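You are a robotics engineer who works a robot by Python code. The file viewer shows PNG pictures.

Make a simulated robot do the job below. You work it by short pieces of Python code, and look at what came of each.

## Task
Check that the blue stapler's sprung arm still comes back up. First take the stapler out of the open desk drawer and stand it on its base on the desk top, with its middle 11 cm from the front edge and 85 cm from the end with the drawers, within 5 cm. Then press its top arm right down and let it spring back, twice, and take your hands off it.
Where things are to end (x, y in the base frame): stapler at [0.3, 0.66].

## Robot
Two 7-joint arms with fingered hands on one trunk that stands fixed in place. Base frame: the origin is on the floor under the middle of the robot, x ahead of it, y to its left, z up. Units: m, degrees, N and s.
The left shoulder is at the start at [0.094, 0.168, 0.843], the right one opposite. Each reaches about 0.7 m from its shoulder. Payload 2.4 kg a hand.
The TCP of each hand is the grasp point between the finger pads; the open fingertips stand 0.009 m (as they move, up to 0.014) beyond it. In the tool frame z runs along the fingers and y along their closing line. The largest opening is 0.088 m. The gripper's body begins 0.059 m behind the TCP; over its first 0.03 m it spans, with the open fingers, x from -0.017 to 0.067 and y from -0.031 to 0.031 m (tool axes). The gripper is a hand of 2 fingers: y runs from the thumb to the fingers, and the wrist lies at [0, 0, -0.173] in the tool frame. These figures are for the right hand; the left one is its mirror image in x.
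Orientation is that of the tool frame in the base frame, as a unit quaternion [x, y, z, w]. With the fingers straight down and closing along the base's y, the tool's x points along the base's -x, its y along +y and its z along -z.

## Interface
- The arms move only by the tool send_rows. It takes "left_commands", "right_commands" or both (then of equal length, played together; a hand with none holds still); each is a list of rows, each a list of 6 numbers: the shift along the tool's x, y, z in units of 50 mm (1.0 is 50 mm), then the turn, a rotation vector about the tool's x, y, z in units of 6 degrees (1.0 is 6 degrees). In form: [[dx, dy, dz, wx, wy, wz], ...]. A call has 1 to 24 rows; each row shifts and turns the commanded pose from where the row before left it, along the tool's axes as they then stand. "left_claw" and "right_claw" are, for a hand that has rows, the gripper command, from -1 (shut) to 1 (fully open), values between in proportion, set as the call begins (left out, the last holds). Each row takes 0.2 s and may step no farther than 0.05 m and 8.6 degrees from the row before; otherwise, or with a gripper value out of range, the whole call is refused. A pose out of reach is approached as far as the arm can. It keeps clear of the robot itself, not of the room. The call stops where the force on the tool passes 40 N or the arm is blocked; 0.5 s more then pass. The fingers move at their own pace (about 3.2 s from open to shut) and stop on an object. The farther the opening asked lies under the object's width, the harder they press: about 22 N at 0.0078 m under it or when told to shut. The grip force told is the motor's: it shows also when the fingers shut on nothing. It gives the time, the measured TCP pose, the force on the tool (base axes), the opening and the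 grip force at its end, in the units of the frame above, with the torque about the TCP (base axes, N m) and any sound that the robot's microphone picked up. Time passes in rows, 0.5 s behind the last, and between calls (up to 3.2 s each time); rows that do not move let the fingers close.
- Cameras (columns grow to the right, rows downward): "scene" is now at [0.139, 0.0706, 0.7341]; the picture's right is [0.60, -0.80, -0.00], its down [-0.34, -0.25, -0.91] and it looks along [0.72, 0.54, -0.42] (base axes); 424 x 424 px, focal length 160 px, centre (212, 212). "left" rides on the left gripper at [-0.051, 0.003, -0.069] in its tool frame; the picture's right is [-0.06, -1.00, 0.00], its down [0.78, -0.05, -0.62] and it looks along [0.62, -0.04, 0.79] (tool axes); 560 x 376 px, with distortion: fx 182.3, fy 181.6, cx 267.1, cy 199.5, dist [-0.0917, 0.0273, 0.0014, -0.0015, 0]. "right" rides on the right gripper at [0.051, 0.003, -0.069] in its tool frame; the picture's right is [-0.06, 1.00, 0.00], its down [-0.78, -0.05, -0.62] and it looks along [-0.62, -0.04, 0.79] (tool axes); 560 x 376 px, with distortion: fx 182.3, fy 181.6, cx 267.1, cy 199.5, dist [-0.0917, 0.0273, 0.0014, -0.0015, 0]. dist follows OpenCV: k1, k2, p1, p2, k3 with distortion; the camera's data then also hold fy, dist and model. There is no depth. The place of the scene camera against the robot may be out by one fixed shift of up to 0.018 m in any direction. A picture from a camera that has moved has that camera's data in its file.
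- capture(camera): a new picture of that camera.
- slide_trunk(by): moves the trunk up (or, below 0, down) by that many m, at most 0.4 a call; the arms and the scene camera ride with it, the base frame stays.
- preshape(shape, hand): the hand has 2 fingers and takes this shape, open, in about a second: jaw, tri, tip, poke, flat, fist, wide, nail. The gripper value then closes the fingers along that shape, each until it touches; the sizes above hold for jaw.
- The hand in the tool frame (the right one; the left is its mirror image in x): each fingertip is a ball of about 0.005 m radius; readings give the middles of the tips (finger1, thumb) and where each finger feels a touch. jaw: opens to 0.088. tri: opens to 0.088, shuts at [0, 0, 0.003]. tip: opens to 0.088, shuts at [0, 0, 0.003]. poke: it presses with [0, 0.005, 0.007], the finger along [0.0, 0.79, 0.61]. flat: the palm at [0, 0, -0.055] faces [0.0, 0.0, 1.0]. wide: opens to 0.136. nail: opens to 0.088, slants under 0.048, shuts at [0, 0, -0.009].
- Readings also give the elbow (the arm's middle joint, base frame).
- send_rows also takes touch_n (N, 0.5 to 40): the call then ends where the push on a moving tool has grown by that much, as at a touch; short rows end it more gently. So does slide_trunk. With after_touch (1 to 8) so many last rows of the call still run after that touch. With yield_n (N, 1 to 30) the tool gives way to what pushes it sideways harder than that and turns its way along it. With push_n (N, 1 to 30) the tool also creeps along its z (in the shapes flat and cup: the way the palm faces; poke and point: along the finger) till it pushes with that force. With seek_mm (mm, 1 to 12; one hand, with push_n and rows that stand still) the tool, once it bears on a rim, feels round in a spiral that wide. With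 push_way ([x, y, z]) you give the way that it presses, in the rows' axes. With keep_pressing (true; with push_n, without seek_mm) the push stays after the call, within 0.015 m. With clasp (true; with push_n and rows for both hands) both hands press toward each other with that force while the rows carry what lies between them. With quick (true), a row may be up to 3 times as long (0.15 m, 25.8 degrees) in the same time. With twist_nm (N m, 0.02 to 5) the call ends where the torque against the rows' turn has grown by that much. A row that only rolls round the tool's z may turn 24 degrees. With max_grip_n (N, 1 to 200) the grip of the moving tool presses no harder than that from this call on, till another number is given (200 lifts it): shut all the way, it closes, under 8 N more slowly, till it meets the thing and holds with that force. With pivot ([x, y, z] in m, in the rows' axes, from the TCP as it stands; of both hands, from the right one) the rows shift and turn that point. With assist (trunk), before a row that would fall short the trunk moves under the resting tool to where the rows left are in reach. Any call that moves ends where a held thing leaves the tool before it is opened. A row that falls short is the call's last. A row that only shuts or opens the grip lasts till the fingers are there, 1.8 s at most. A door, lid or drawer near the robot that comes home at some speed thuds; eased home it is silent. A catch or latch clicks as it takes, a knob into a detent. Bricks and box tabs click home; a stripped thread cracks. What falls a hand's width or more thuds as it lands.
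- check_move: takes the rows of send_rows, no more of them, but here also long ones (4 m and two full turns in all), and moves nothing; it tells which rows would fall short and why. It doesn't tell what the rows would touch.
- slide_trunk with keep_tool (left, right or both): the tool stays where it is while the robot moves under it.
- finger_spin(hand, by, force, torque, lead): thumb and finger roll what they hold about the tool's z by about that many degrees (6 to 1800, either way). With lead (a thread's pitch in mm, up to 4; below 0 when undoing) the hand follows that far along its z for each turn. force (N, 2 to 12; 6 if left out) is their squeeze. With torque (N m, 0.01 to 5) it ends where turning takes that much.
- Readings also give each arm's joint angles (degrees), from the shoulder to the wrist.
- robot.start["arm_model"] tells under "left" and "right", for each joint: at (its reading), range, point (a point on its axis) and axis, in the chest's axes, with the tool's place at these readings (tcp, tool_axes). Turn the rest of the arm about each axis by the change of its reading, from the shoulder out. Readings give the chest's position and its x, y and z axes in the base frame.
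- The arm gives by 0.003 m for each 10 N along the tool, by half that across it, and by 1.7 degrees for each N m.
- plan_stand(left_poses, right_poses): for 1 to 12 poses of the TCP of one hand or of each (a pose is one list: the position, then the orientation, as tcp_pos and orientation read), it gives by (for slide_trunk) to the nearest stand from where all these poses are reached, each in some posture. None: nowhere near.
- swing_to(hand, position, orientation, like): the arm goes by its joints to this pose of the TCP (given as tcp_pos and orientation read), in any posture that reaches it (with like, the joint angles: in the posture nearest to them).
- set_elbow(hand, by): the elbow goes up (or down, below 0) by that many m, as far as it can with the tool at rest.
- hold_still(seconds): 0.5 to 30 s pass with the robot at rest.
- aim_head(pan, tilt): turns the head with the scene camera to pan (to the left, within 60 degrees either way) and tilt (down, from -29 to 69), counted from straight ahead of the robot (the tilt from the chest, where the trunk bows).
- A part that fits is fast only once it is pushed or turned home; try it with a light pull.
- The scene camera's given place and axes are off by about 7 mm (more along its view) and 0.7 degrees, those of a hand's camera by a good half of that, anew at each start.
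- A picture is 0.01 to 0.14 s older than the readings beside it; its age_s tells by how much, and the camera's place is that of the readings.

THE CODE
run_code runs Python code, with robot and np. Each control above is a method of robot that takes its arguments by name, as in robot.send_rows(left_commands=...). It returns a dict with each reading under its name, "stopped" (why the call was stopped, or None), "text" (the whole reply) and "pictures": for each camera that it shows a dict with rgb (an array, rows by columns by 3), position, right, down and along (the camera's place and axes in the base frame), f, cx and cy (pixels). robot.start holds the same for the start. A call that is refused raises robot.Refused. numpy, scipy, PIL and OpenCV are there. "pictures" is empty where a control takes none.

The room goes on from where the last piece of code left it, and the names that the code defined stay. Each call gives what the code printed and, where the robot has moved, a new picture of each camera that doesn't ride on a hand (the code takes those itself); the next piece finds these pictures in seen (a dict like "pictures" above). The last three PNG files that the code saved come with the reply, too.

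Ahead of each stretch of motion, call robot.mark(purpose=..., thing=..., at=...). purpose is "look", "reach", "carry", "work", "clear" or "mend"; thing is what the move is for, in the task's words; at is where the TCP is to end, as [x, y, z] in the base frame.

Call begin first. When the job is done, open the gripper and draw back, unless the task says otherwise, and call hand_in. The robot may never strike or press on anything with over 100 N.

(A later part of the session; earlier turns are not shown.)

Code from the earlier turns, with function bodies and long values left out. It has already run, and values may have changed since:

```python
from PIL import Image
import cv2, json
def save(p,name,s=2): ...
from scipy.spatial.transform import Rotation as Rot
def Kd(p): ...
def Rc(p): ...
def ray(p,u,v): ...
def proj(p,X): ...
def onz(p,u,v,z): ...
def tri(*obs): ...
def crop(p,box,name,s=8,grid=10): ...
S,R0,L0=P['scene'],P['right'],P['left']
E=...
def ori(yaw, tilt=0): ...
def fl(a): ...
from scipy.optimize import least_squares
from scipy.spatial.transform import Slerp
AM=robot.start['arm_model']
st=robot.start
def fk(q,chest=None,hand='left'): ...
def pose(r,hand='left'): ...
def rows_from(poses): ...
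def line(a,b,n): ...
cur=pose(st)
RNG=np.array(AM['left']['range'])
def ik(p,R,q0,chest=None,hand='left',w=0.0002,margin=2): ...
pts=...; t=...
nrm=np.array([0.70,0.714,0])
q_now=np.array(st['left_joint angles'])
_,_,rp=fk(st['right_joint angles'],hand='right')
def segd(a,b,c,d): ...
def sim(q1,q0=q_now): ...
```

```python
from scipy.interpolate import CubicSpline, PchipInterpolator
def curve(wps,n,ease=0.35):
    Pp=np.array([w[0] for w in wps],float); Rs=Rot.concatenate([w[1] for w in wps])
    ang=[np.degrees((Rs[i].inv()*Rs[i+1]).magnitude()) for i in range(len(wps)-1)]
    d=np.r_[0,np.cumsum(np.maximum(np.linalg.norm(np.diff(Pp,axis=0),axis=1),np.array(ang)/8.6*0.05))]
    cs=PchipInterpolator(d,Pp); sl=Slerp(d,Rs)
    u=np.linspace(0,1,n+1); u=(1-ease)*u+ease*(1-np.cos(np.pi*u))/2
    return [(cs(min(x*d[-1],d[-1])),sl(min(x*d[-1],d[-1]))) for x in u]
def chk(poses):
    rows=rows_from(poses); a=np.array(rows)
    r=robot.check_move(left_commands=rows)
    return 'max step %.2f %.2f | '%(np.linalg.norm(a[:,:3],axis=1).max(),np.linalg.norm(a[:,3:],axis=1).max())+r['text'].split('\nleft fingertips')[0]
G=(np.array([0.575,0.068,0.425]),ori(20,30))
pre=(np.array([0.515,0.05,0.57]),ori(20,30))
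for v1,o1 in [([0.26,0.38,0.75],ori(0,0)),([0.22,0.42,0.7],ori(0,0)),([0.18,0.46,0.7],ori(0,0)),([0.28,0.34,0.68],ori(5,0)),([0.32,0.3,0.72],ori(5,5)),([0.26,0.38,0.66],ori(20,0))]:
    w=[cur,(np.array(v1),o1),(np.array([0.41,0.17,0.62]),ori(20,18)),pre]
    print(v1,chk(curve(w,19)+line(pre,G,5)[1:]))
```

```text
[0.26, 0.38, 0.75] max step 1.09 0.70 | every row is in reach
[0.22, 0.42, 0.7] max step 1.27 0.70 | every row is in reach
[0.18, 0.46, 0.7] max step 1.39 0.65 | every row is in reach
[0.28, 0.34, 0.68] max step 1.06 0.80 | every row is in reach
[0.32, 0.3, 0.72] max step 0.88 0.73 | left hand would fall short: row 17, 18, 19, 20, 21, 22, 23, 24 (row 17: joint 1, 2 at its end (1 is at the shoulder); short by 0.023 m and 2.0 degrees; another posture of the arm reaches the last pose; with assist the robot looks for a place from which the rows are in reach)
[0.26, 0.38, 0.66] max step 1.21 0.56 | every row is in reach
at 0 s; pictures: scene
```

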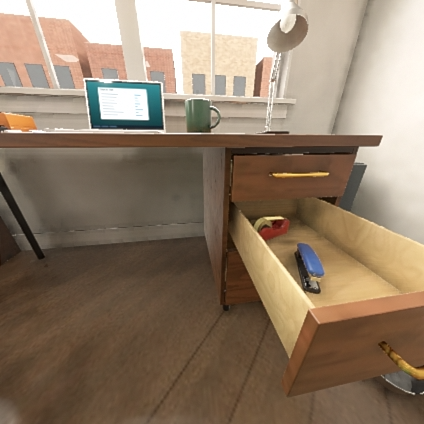

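```python
pre=(np.array([0.53,0.053,0.55]),ori(20,30))
w=[cur,(np.array([0.26,0.375,0.735]),ori(2,0)),(np.array([0.41,0.17,0.625]),ori(20,18)),pre]
print(chk(curve(w,21)+line(pre,G,3)[1:]))
path=curve(w,24); c=chk(path); print(c)
def show(r,keys=('t','stopped','left_tcp_pos','left_orientation','left_wrist_force','left_moment','left_finger_gap','left_grip_force','left_joint angles','left_elbow')):
    print({k:r.get(k) for k in keys}); 
    ex=[l for l in r['text'].split('\n') if not l.startswith(('right_','t:','left_tcp','left_ori','left_wrist','left_moment','left_finger_gap','left_grip_force','left_joint','left_elbow','head','chest axes','trunk travel'))]
    print('  ',' | '.join(ex))
if 'every row' in c:
    robot.mark(purpose='reach',thing='blue stapler',at=fl(G[0]))
    r=robot.send_rows(left_commands=rows_from(path),left_claw=1); cmd=path[-1]; show(r)
    print(r['pictures'].keys())
    L1=robot.capture(camera='left')['pictures']['left']; save(L1,'l1.png',2)
    S1=robot.capture(camera='scene')['pictures']['scene']; save(S1,'s1.png',3)
```

```text
max step 1.02 0.64 | every row is in reach
max step 0.89 0.56 | every row is in reach
{'t': 6.0, 'stopped': None, 'left_tcp_pos': [0.5292, 0.0521, 0.5503], 'left_orientation': [-0.171, 0.951, 0.048, 0.252], 'left_wrist_force': [-0.6, 0.0, -0.1], 'left_moment': [-0.02, -0.01, -0.03], 'left_finger_gap': 0.0879, 'left_grip_force': 0.1, 'left_joint angles': [73.8, 20.6, -73.8, 90.7, -151.1, 90.1, -5.8], 'left_elbow': [0.318, 0.2375, 0.7059]}
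   left_shape: jaw | left_fingertips: [[0.0002, 0.0496, 0.0021], [0.0001, -0.0504, 0.0036]] | left joints allow a turn about the tool's z of: [200.0, -190.0] | chest position: [0.0799, -0.0, 0.8484]
dict_keys([])
at 6 s; pictures: scene, l1.png, s1.png
```

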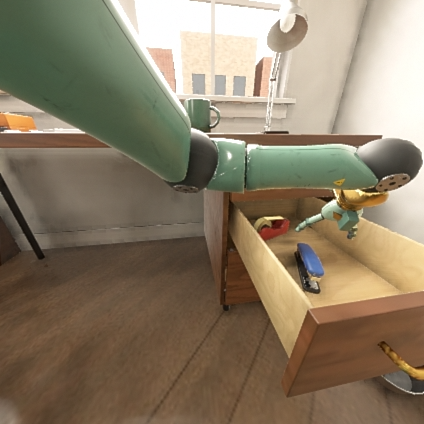

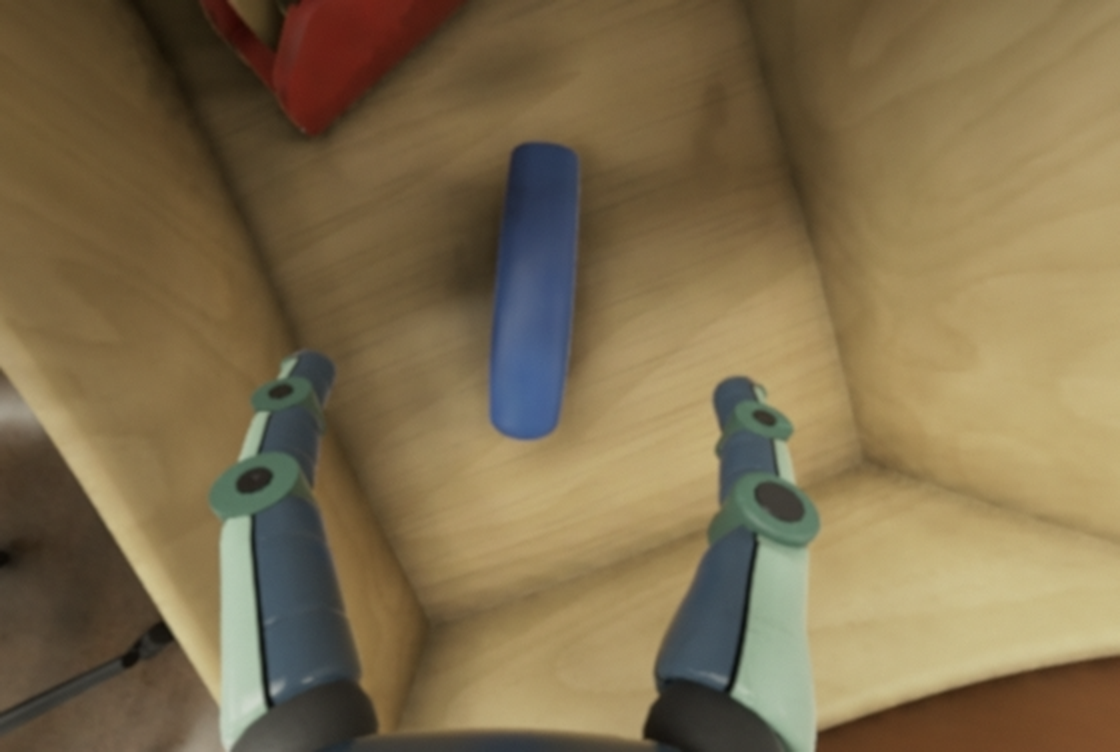

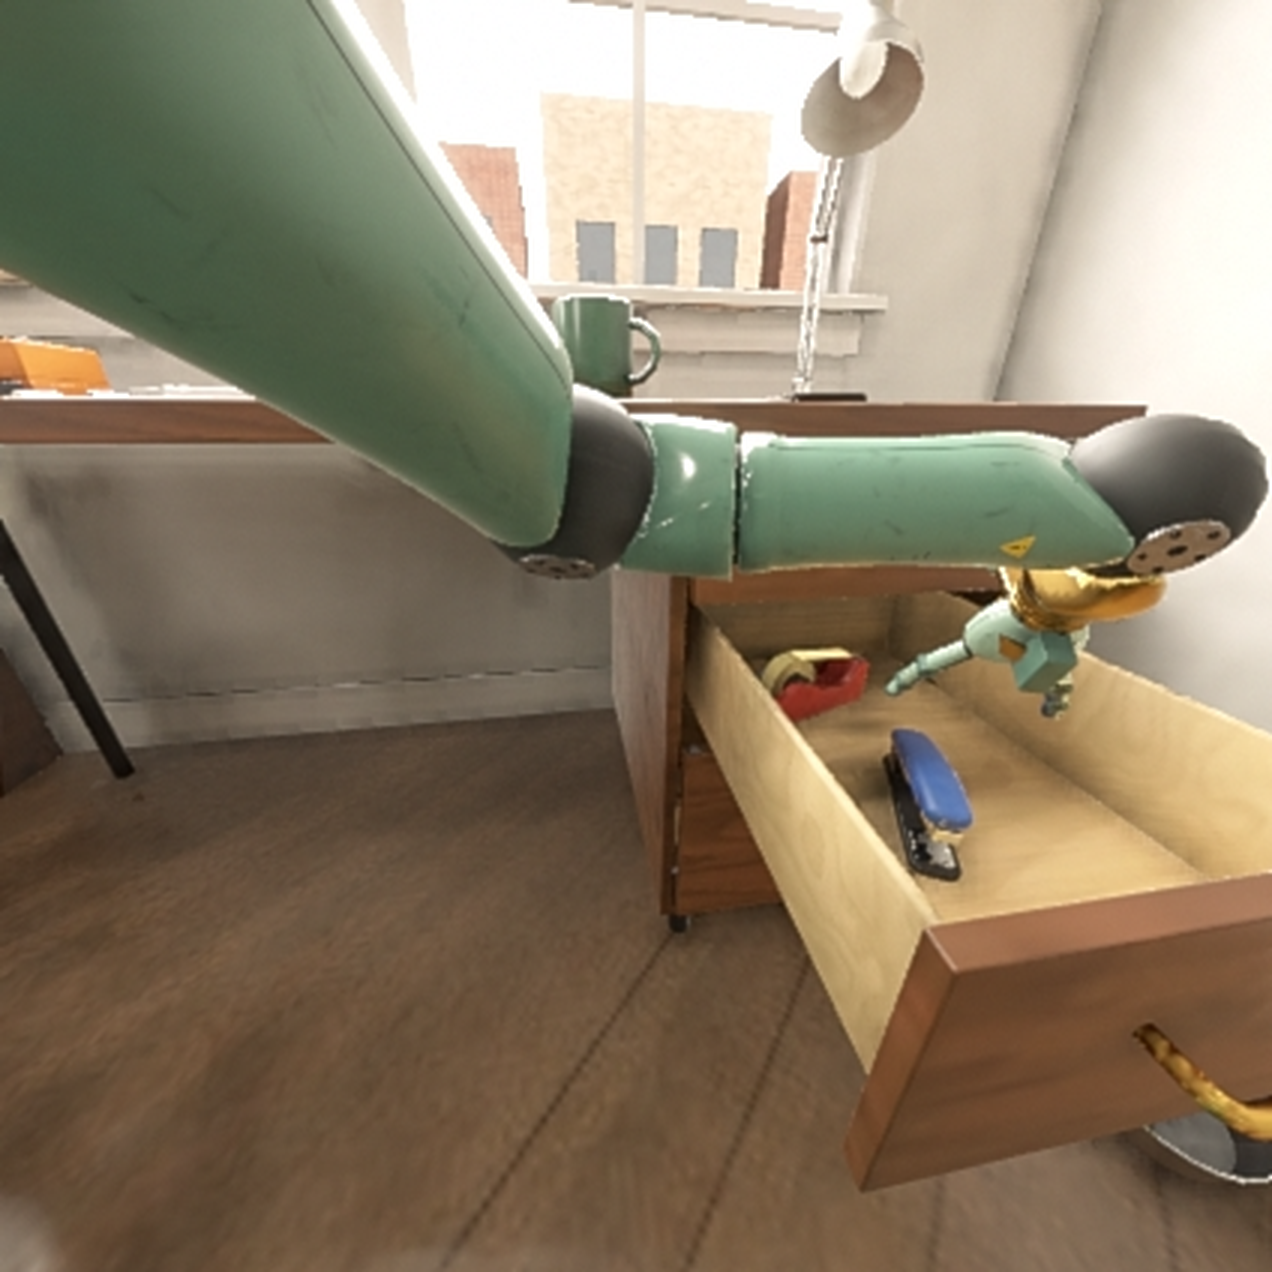

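```python
R1=robot.capture(camera='right')['pictures']['right']
tp,tR=pose(r)
print(S1['position'],L1['position'])
for nm,v in dict(f=[0,0.0496,0.002],th=[0,-0.0504,0.0036],cam=[-0.051,0.003,-0.069],palm=[0,0,-0.059],b1=[0.017,0,-0.059],b2=[0.04,0,-0.07],b3=[0.067,0,-0.07],wr=[0,0,-0.173]).items():
    X=tp+tR.apply(v);print(nm,X,proj(S1,X),proj(R1,X),proj(L1,X))
crop(S1,(285,165,400,300),'a.png',8)
save(R1,'b.png',2)
crop(L1,(220,55,320,235),'c.png',6)
print('cap front',tri((S1,317,274),(R0,273,139.5),(L1,262,218.5)),tri((S1,317,274),(L1,262,218.5)))
print('cap rear',tri((S1,302,242.5),(R0,286,174),(L1,272,71)),tri((S1,302,242.5),(L1,272,71)))
```

```text
[0.1399 0.0698 0.7341] [0.537  0.0603 0.6346]
f [0.5128 0.0989 0.5488] [[300.5768 226.5827]] [[293.2251 154.5769]] [[167.3502 187.6152]]
th [0.5485 0.0055 0.5469] [[352.2433 233.8485]] [[259.6954 167.7506]] [[370.1186 195.6256]]
cam [0.5377 0.058  0.6355] [[335.3907 190.3952]] [[279.991  180.2418]] [[-1016.4855     9.2373]]
palm [0.5019 0.0416 0.6015] [[339.2973 213.9252]] [[272.155 160.64 ]] [[276.8649 352.4787]]
b1 [0.488  0.0365 0.5931] [[341.0013 221.4471]] [[269.7046 154.0243]] [[270.985  365.4648]]
b2 [0.4642 0.0276 0.5912] [[346.8401 229.2907]] [[265.3857 144.5419]] [[265.9918 423.2042]]
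b3 [0.4422 0.0195 0.5779] [[350.3523 243.7759]] [[261.3488 133.7253]] [[262.2071 421.017 ]]
wr [0.4491 0.0214 0.7005] [[382.2599 164.3452]] [[260.8794 158.996 ]] [[ 256.0793 -208.7181]]
cap front (array([0.4972, 0.0441, 0.4561]), [0.0037, 0.0061, 0.0031]) (array([0.4943, 0.0421, 0.4545]), [0.0001, 0.0001])
cap rear (array([0.6402, 0.0922, 0.4332]), [0.0016, 0.0025, 0.0009]) (array([0.64  , 0.0934, 0.4333]), [0.0003, 0.0003])
at 6 s; pictures: a.png, b.png, c.png
```

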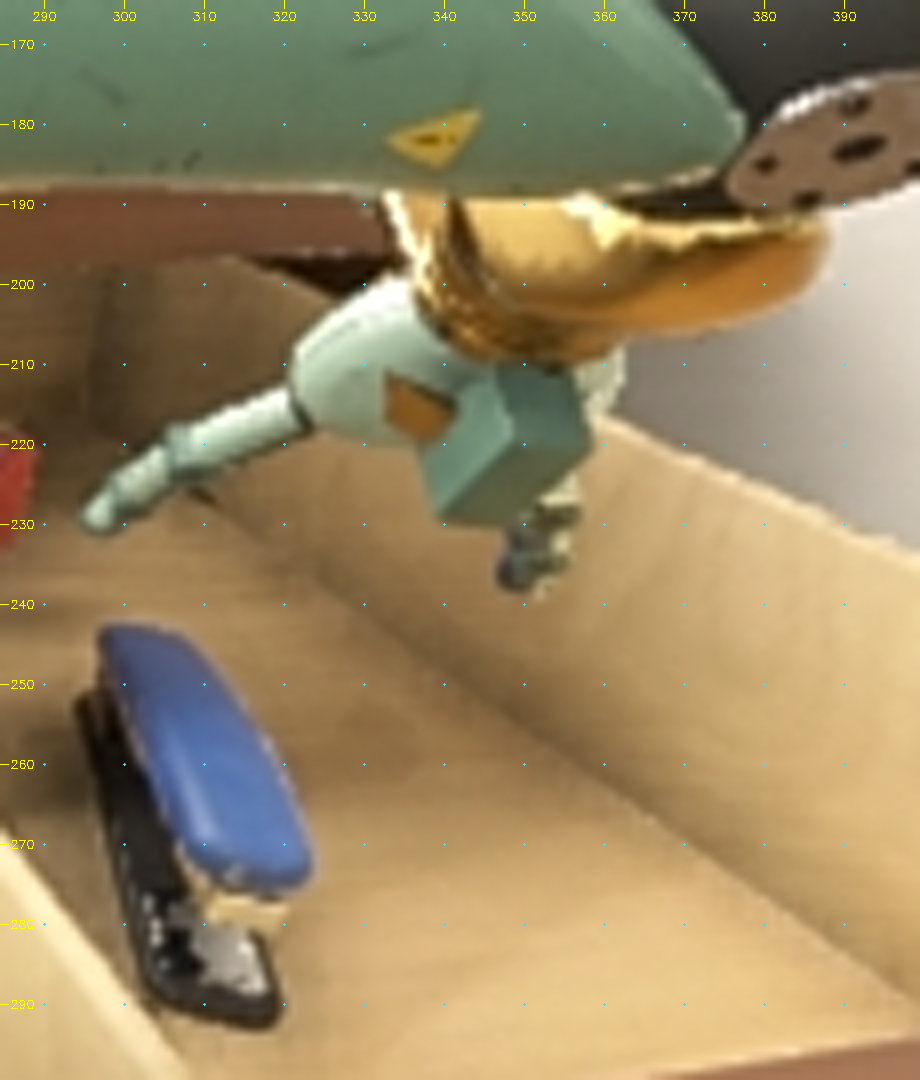

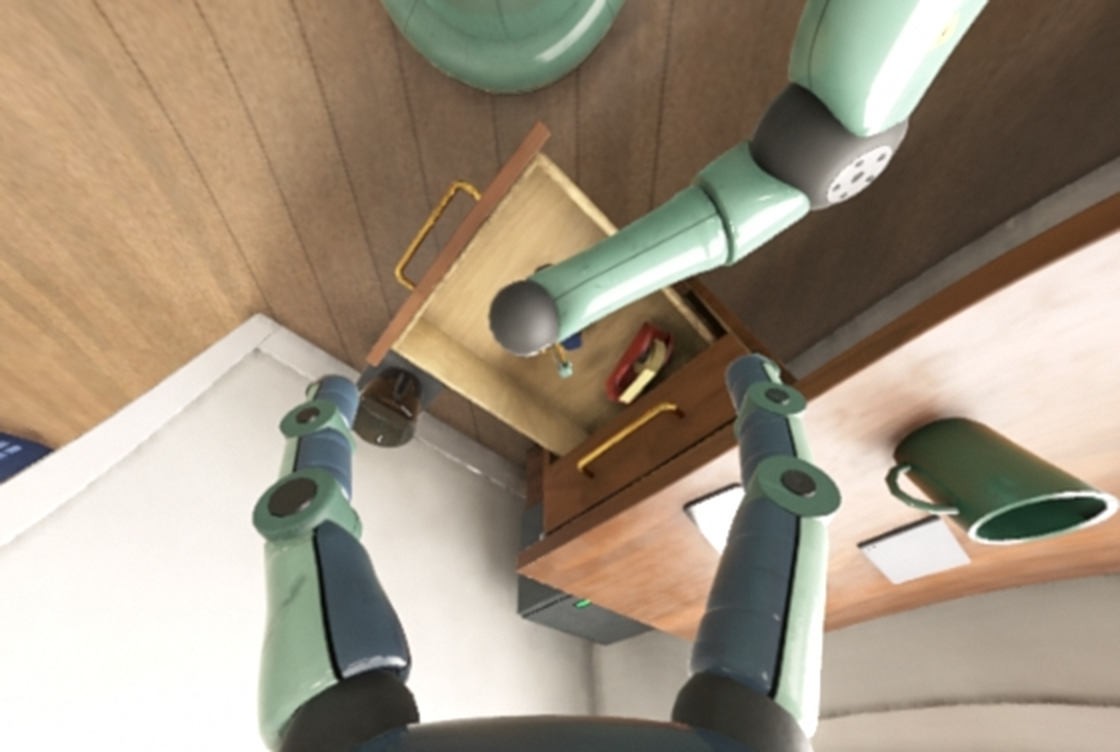

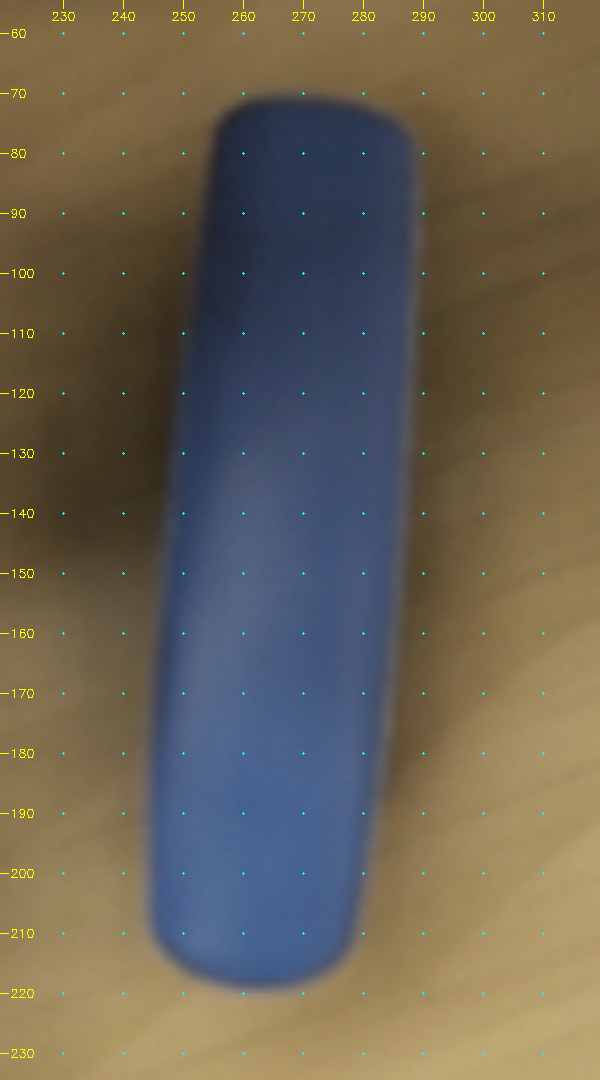

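```python
def shifted(p,d):
    q=dict(p);q['position']=np.array(p['position'])+d;return q
ds=[]
for v,px in (([0,0.0496,0.002],(297,228.7)),([0,-0.0504,0.0036],(349.3,235.8))):
    X=tp+tR.apply(v);o,rr=ray(S1,*px);ds.append((X-o)-rr*((X-o)@rr))
print(ds);dS=np.mean(ds,0)
dL_tool=np.array([0.002,-0.003,0.002])
for nm,Sx,Lx in (('raw',S1,L1),('corr',shifted(S1,dS),shifted(L1,tR.apply(dL_tool)))):
    print(nm)
    F=tri((Sx,317,274),(Lx,262,219));B=tri((Sx,302,242.5),(Lx,272,71));print(F,B)
    F,B=F[0],B[0];ax=B-F;ax[2]=0;Ln=np.linalg.norm(ax);ax/=Ln;print('len',Ln,'yaw',np.degrees(np.arctan2(ax[1],ax[0])),'mid',(F+B)/2)
    lat=np.array([-ax[1],ax[0],0])
    def at_s(u,v,s):
        o,rr=ray(Sx,u,v);X=o+rr*((F+ax*s-o)@ax)/(rr@ax);return round(float((X-F)@lat),4),round(float(X[2]),4)
    print('cap front lower',at_s(317,276.3,0.002),'base front bottom',at_s(313,292.5,0.0),'base rear left top',at_s(294.5,252,Ln-0.005),'cap rear left lower',at_s(297,247,Ln-0.005))
    print('width',np.linalg.norm(onz(Lx,247,140,0.445)-onz(Lx,287.3,142,0.445)), (onz(Lx,247,140,0.445)+onz(Lx,287.3,142,0.445))/2)
    # block corners in the tool's plane y=+-0.01
    for px,yy in (((339.5,229),0.01),((349,218.5),0.01),((358,221.5),-0.01)):
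        o,rr=ray(Sx,*px);o=tR.inv().apply(o-tp);rr=tR.inv().apply(rr);print('block',o+rr*(yy-o[1])/rr[1])
print('floor corner',tri((L1,862/2,460/2),(R0,420/2,316/2)))
```

```text
[array([ 0.0036, -0.0055,  0.0059]), array([ 0.002 , -0.0034,  0.0053])]
raw
(array([0.4939, 0.042 , 0.4548]), [0.0002, 0.0002]) (array([0.64  , 0.0934, 0.4333]), [0.0003, 0.0003])
len 0.15487791966578066 yaw 19.382576954583712 mid [0.567  0.0677 0.4441]
cap front lower (-0.0023, 0.4466) base front bottom (-0.0055, 0.3971) base rear left top (0.0152, 0.3965) cap rear left lower (0.012, 0.417)
width 0.040951340283760004 [0.5685 0.0681 0.445 ]
block [ 0.0402  0.01   -0.0683]
block [ 0.0387  0.01   -0.0989]
block [ 0.0323 -0.01   -0.0852]
corr
(array([0.4963, 0.0387, 0.4606]), [0.001, 0.001]) (array([0.6332, 0.0883, 0.4445]), [0.0005, 0.0005])
len 0.14560827586370217 yaw 19.915869822712885 mid [0.5647 0.0635 0.4526]
cap front lower (-0.0036, 0.4521) base front bottom (-0.0068, 0.4025) base rear left top (0.0152, 0.4087) cap rear left lower (0.0121, 0.4288)
width 0.040358679101475 [0.5684 0.0649 0.445 ]
block [ 0.043   0.01   -0.0822]
block [ 0.0415  0.01   -0.1117]
block [ 0.0345 -0.01   -0.0974]
floor corner (array([ 0.5603, -0.1697,  0.429 ]), [0.0024, 0.0024])
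at 6 s; pictures: none, as the robot has not moved
```

```python
G=(np.array([0.571,0.0665,0.438]),ori(19.6,30))
path=curve([cmd,G],8,ease=0.8); c=chk(path);print(c)
if 'every row' in c:
    robot.mark(purpose='reach',thing='blue stapler',at=fl(G[0]))
    r=robot.send_rows(left_commands=rows_from(path),left_claw=0.5); cmd=path[-1]; show(r)
    L2=robot.capture(camera='left')['pictures']['left']; save(L2,'l1.png',2)
    S2=robot.capture(camera='scene')['pictures']['scene']; crop(S2,(260,200,380,320),'a.png',8)
```

```text
max step 0.43 0.01 | every row is in reach
{'t': 7.9, 'stopped': None, 'left_tcp_pos': [0.5705, 0.0658, 0.4389], 'left_orientation': [-0.166, 0.952, 0.046, 0.252], 'left_wrist_force': [0.8, 0.4, 0.6], 'left_moment': [-0.02, 0.0, 0.01], 'left_finger_gap': 0.0654, 'left_grip_force': 0.1, 'left_joint angles': [72.3, 11.1, -84.9, 56.4, -150.3, 62.3, -8.1], 'left_elbow': [0.3184, 0.1929, 0.6903]}
   left_shape: jaw | left_fingertips: [[0.0001, 0.0384, 0.0042], [-0.0001, -0.0383, 0.0029]] | left joints allow a turn about the tool's z of: [180.0, -190.0] | chest position: [0.0789, 0.0001, 0.8474]
at 8 s; pictures: scene, l1.png, a.png
```

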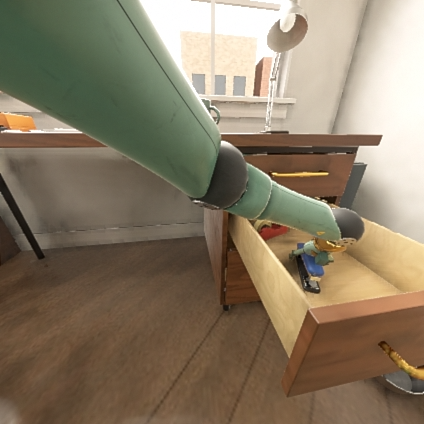

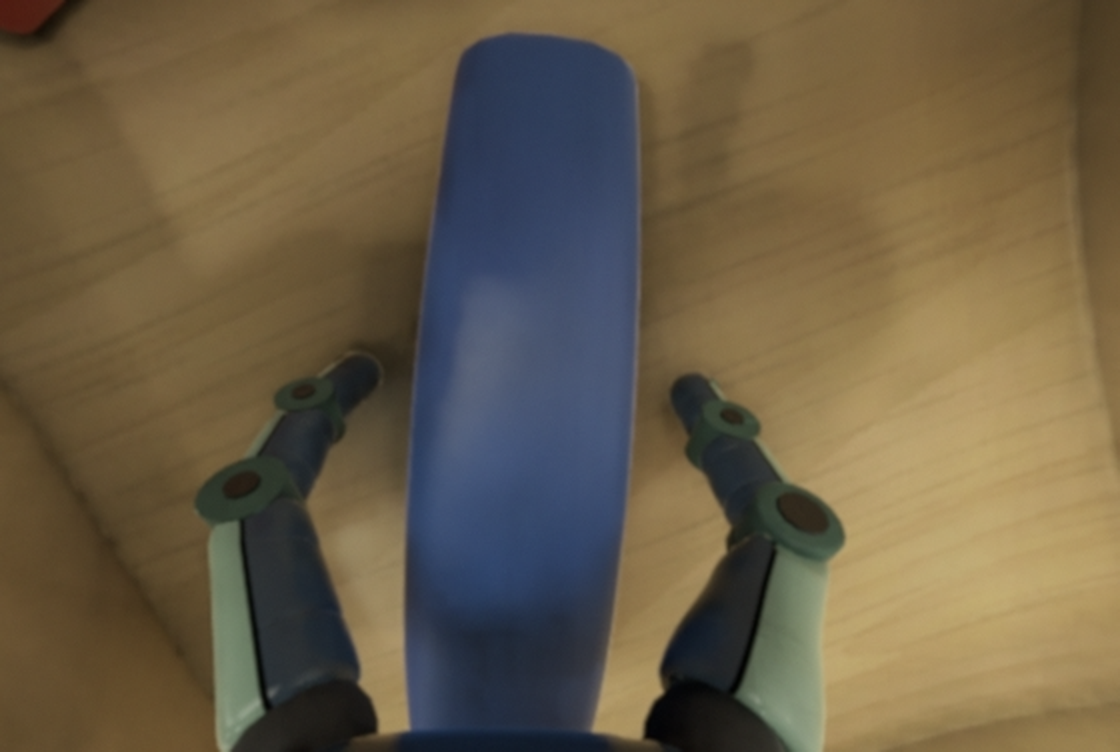

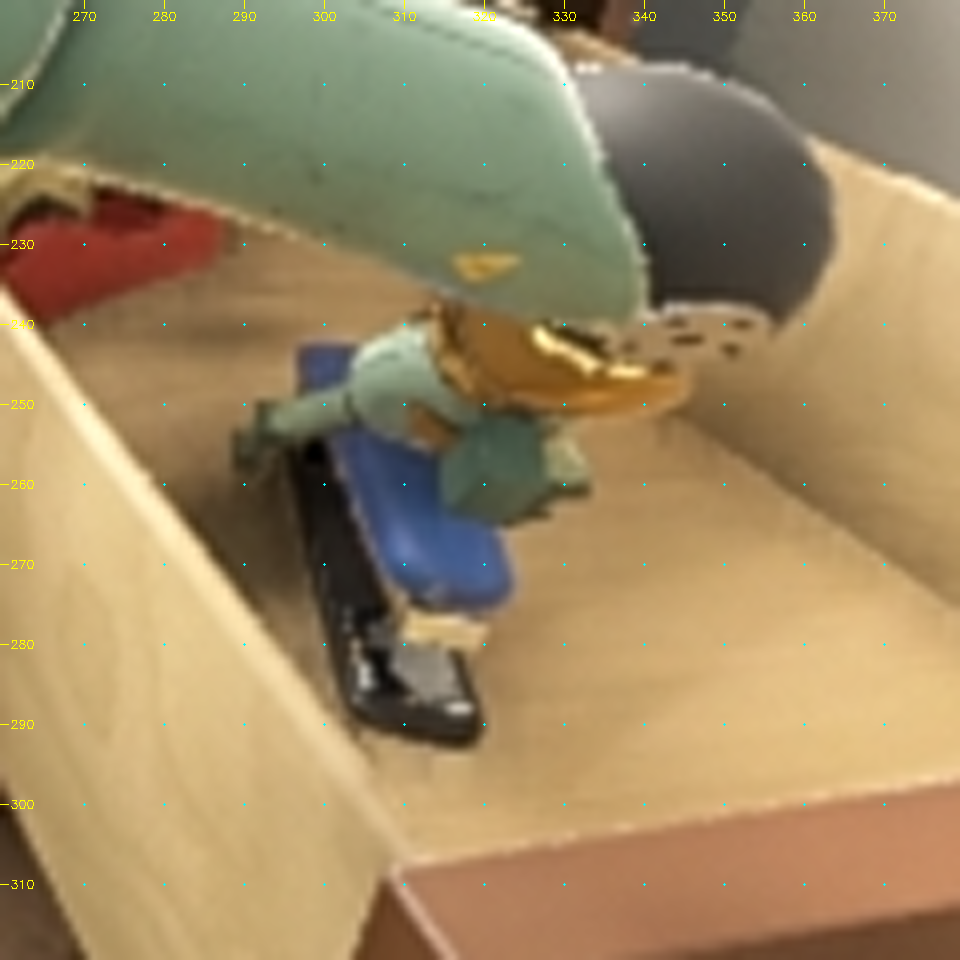

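```python
def blue_edges(p,v0,v1,step=4):
    im=p['rgb'].astype(float);b=im[...,2]-im[...,0];out=[]
    for v in range(v0,v1,step):
        row=cv2.GaussianBlur(b[v-1:v+2].mean(0)[None],(3,1),0)[0];c=265
        if row[c]<5: continue
        e=[]
        for sg in(-1,1):
            u=c
            while row[u]>-12 and 0<u<559:u+=sg
            e.append(u-sg*((-12-row[u])/(row[u-sg]-row[u])))
        out.append((v,*e))
    return out
ax=np.array([np.cos(np.radians(19.6)),np.sin(np.radians(19.6)),0]);lat=np.array([-ax[1],ax[0],0])
tp,tR=pose(r)
for z in (0.44,0.445,0.45,0.455,0.46):
    o=[]
    for p,a,b in ((L1,74,216),(L2,24,330)):
        e=blue_edges(p,a,b)
        Lp=np.array([onz(p,u0,v,z) for v,u0,u1 in e])-tp;Rp=np.array([onz(p,u1,v,z) for v,u0,u1 in e])-tp
        ss=[-0.035,-0.02,0,0.02,0.04]
        o.append(np.interp(ss,(Lp@ax)[::-1],(Lp@lat)[::-1])-np.interp(ss,(Rp@ax)[::-1],(Rp@lat)[::-1]))
    print(z,o[0],o[1])
print('rear',tri((L1,272,70.7),(L2,275,18)))
print(proj(S2,tp+tR.apply([0,0.0384,0.0042])),proj(L2,[tp+tR.apply([0,0.0384,0.0042]),tp+tR.apply([0,-0.0383,0.0029])])*2)
```

```text
0.44 [0.0429 0.0431 0.0431 0.0419 0.0389] [0.0534 0.0531 0.0516 0.0485 0.0445]
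0.445 [0.0418 0.042  0.042  0.0407 0.0376] [0.0501 0.05   0.0485 0.0454 0.0413]
0.45 [0.0407 0.0409 0.0409 0.0395 0.0362] [0.0467 0.0468 0.0454 0.0424 0.0382]
0.455 [0.0396 0.0398 0.0397 0.0382 0.0349] [0.0433 0.0436 0.0423 0.0393 0.0352]
0.46 [0.0385 0.0387 0.0386 0.037  0.0336] [0.0401 0.0404 0.0392 0.0362 0.0322]
rear (array([0.6299, 0.0888, 0.4539]), [0.0011, 0.0011])
[[293.0802 254.386 ]] [[371.1473 365.3372]
 [687.883  384.7147]]
at 8 s; pictures: none, as the robot has not moved
```

```python
def ortho(p,c,z,hs,hl,res=0.001,ax=ax):
    lat=np.array([-ax[1],ax[0],0])
    s=np.arange(hs[1],hs[0],-res);l=np.arange(hl[1],hl[0],-res)
    X=np.array([c[0],c[1],z])+s[:,None,None]*ax+l[None,:,None]*lat
    uv=proj(p,X.reshape(-1,3)).reshape(len(s),len(l),2).astype(np.float32)
    return cv2.remap(p['rgb'],uv[...,0],uv[...,1],cv2.INTER_LINEAR)
def hp(a):
    g=np.log(a.astype(np.float32).mean(2)+5);return (cv2.GaussianBlur(g,(0,0),1.2)-cv2.GaussianBlur(g,(0,0),6))
for z in np.arange(0.39,0.425,0.004):
    o=[]
    for hl in ((0.05,0.11),(-0.13,-0.045)):
        a=hp(ortho(L1,tp,z,(0.0,0.09),hl));b=hp(ortho(L2,tp,z,(0.0,0.09),hl))
        m=cv2.matchTemplate(a,b[6:-6,6:-6],cv2.TM_CCOEFF_NORMED);i=np.unravel_index(m.argmax(),m.shape)
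        o.append((round(float(m.max()),2),int(i[0]-6),int(i[1]-6)))
    print(round(z,3),o)
Image.fromarray(cv2.resize(np.vstack([ortho(p,tp,0.405,(-0.1,0.14),(-0.2,0.2)) for p in (L1,L2)]),None,fx=2.5,fy=2.5)).save('a.png')
print('tape corner',tri((L1,313/2,135/2),(L2,27/2,37/2)))
q=dict(S2);q['rgb']=(255*(S2['rgb']/255.)**0.6).astype(np.uint8);crop(q,(280,235,330,298),'b.png',16,5)
q=dict(S1);q['rgb']=(255*(S1['rgb']/255.)**0.6).astype(np.uint8);crop(q,(280,235,330,298),'c.png',16,5)
```

```text
0.39 [(0.38, 2, 4), (0.25, -1, -4)]
0.394 [(0.42, 2, 3), (0.25, -2, -3)]
0.398 [(0.44, 2, 1), (0.27, -2, -3)]
0.402 [(0.48, 1, 1), (0.29, -2, -3)]
0.406 [(0.53, 1, 0), (0.31, -1, -3)]
0.41 [(0.59, 1, -1), (0.34, -2, -1)]
0.414 [(0.62, 0, -1), (0.37, -2, 1)]
0.418 [(0.64, 0, -2), (0.38, -3, 4)]
0.422 [(0.35, 1, -3), (0.37, -3, 6)]
tape corner (array([0.6019, 0.2222, 0.4115]), [0.0, 0.0])
at 8 s; pictures: a.png, b.png, c.png
```

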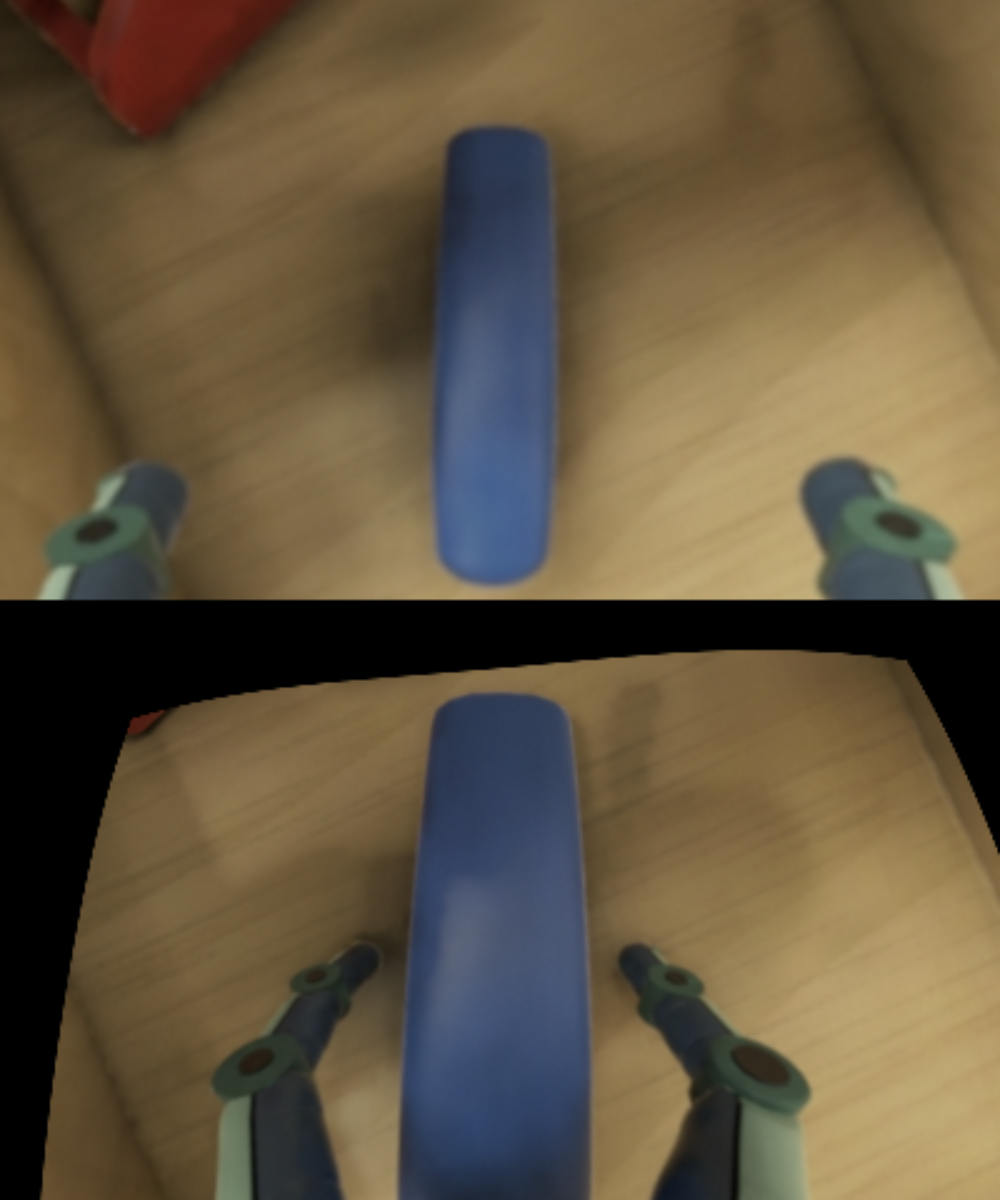

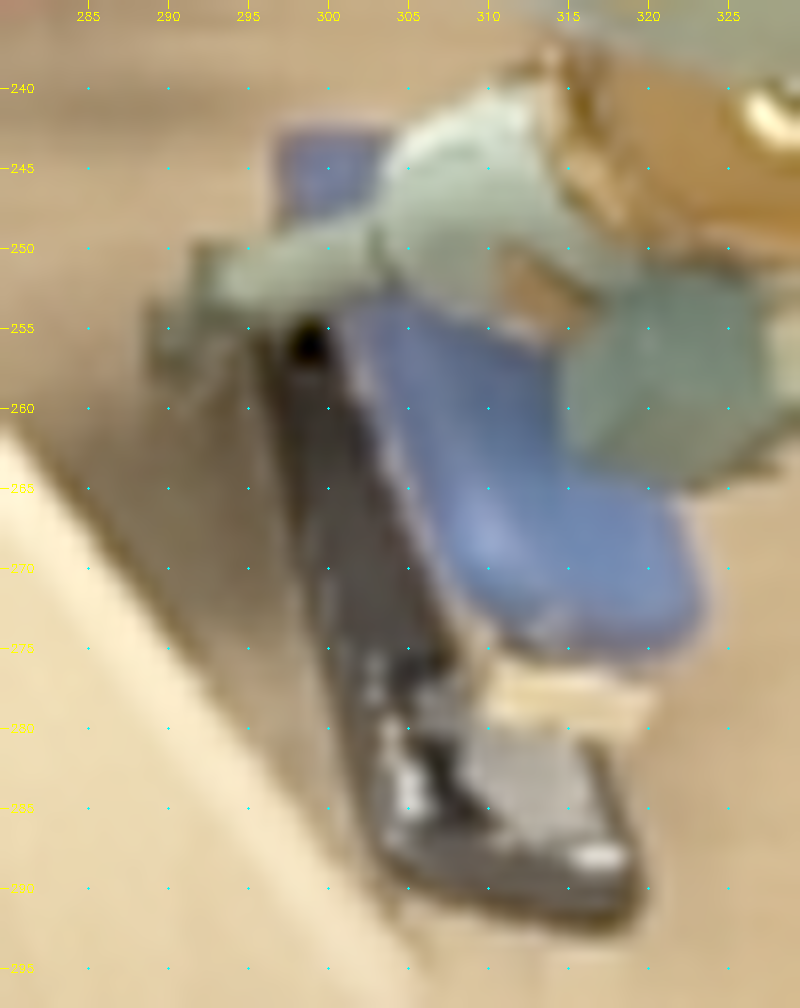

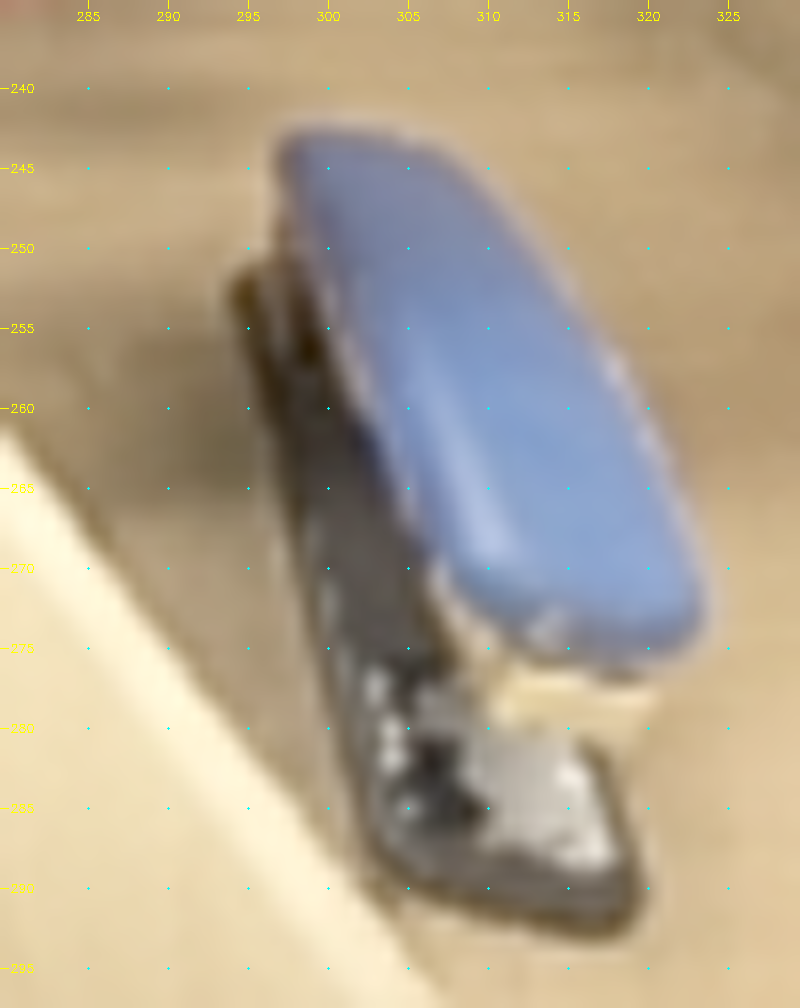

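```python
G=(np.array([0.5695,0.066,0.450]),ori(19.6,30))
path=line(cmd,G,2)+[G]*7
robot.mark(purpose='reach',thing='blue stapler',at=fl(G[0]))
r=robot.send_rows(left_commands=rows_from(path),left_claw=-1); cmd=path[-1]; show(r)
L3=robot.capture(camera='left')['pictures']['left']; save(L3,'l1.png',2)
rr=robot.capture(camera='scene');S3=rr['pictures']['scene']; crop(S3,(260,200,380,320),'a.png',8)
print(rr['text'][:600])
```

```text
{'t': 10.9, 'stopped': None, 'left_tcp_pos': [0.5688, 0.0648, 0.4503], 'left_orientation': [-0.166, 0.952, 0.046, 0.252], 'left_wrist_force': [-1.2, -0.3, -0.4], 'left_moment': [0.05, -0.03, -0.03], 'left_finger_gap': 0.0207, 'left_grip_force': 11.8, 'left_joint angles': [73.2, 12.6, -84.6, 60.3, -149.9, 64.9, -7.6], 'left_elbow': [0.3181, 0.1996, 0.6906]}
   left_mean force: [-0.11, 0.06, -0.01] | left_shape: jaw | left_fingertips: [[-0.0004, 0.0067, 0.0002], [-0.0006, -0.0189, 0.0026]] | left_touch: [[-0.0015, 0.0064, -0.0004], [-0.0009, -0.0162, 0.0014]] | left joints allow a turn about the tool's z of: [190.0, -190.0] | chest position: [0.079, 0.0002, 0.8474]
taken
at 11 s; pictures: scene, l1.png, a.png
```

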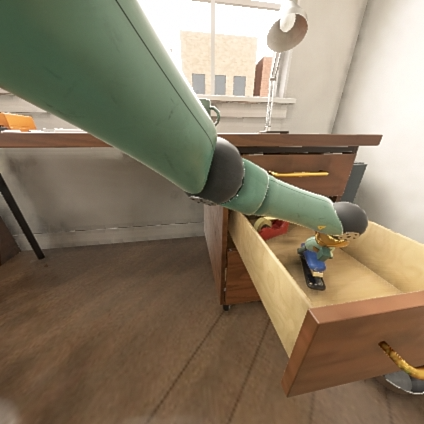

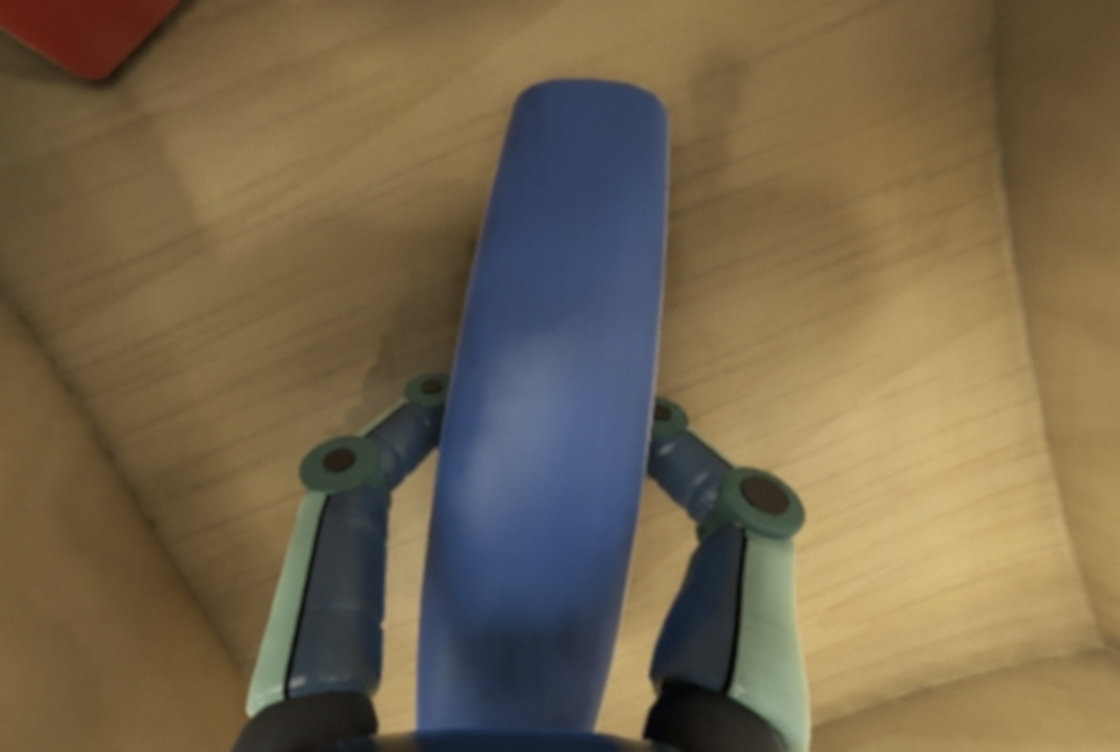

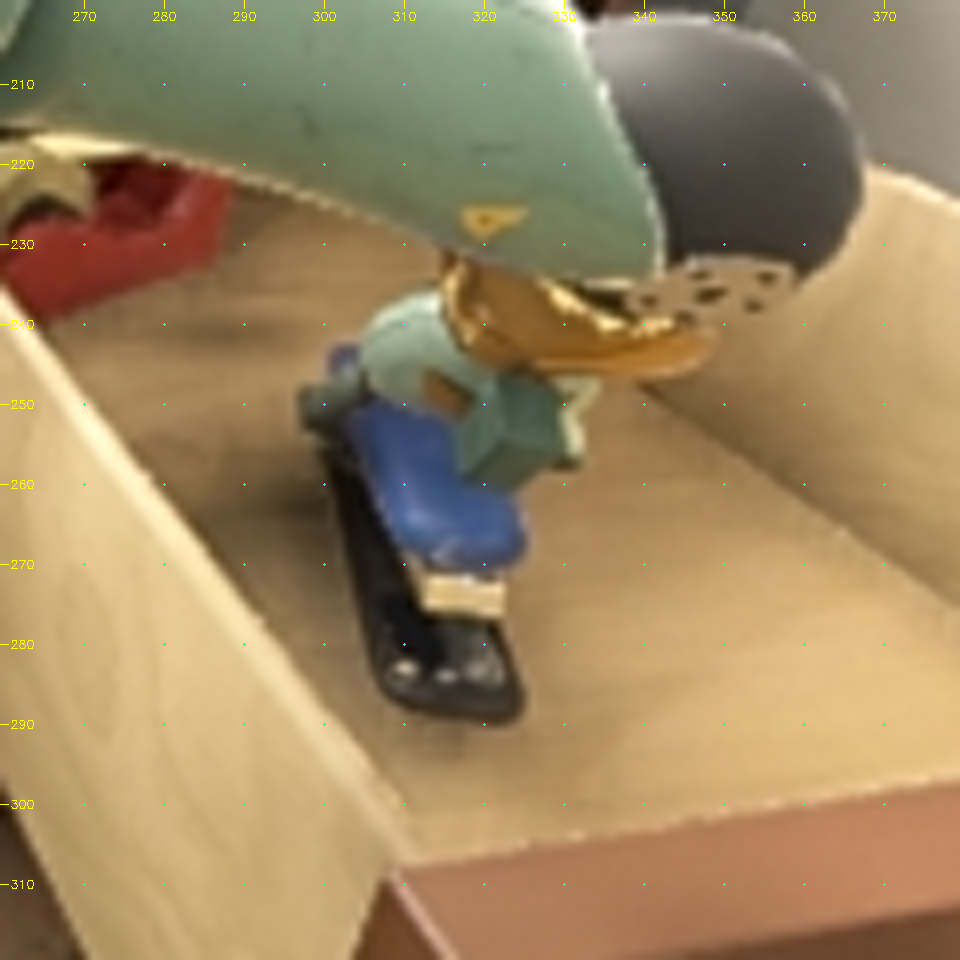

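```python
up=(np.array([0.50,0.085,0.60]),ori(22,30))
path=curve([cmd,(np.array([0.562,0.066,0.49]),ori(19.6,30)),up],12,ease=0.9);c=chk(path);print(c)
if 'every row' in c:
    robot.mark(purpose='carry',thing='blue stapler',at=[0.3,0.66,0.785])
    r=robot.send_rows(left_commands=rows_from(path)); cmd=path[-1]; show(r)
    L4=robot.capture(camera='left')['pictures']['left']; save(L4,'l1.png',2)
    S4=robot.capture(camera='scene')['pictures']['scene']; crop(S4,(260,140,380,260),'a.png',8)
```

```text
max step 0.42 0.07 | every row is in reach
{'t': 13.8, 'stopped': None, 'left_tcp_pos': [0.4994, 0.085, 0.6015], 'left_orientation': [-0.185, 0.949, 0.049, 0.251], 'left_wrist_force': [0.0, 0.5, -3.0], 'left_moment': [0.02, 0.02, 0.0], 'left_finger_gap': 0.0189, 'left_grip_force': 21.7, 'left_joint angles': [82.3, 30.9, -78.0, 107.2, -140.8, 96.8, 2.1], 'left_elbow': [0.3172, 0.2839, 0.7445]}
   left_shape: jaw | left_fingertips: [[0.0002, 0.0069, 0.0023], [0.0005, -0.0176, 0.0028]] | left_touch: [[0.0004, 0.0055, 0.0006], [0.0004, -0.0145, 0.0018]] | left joints allow a turn about the tool's z of: [200.0, -190.0] | chest position: [0.0789, 0.0004, 0.8474]
at 14 s; pictures: scene, l1.png, a.png
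```

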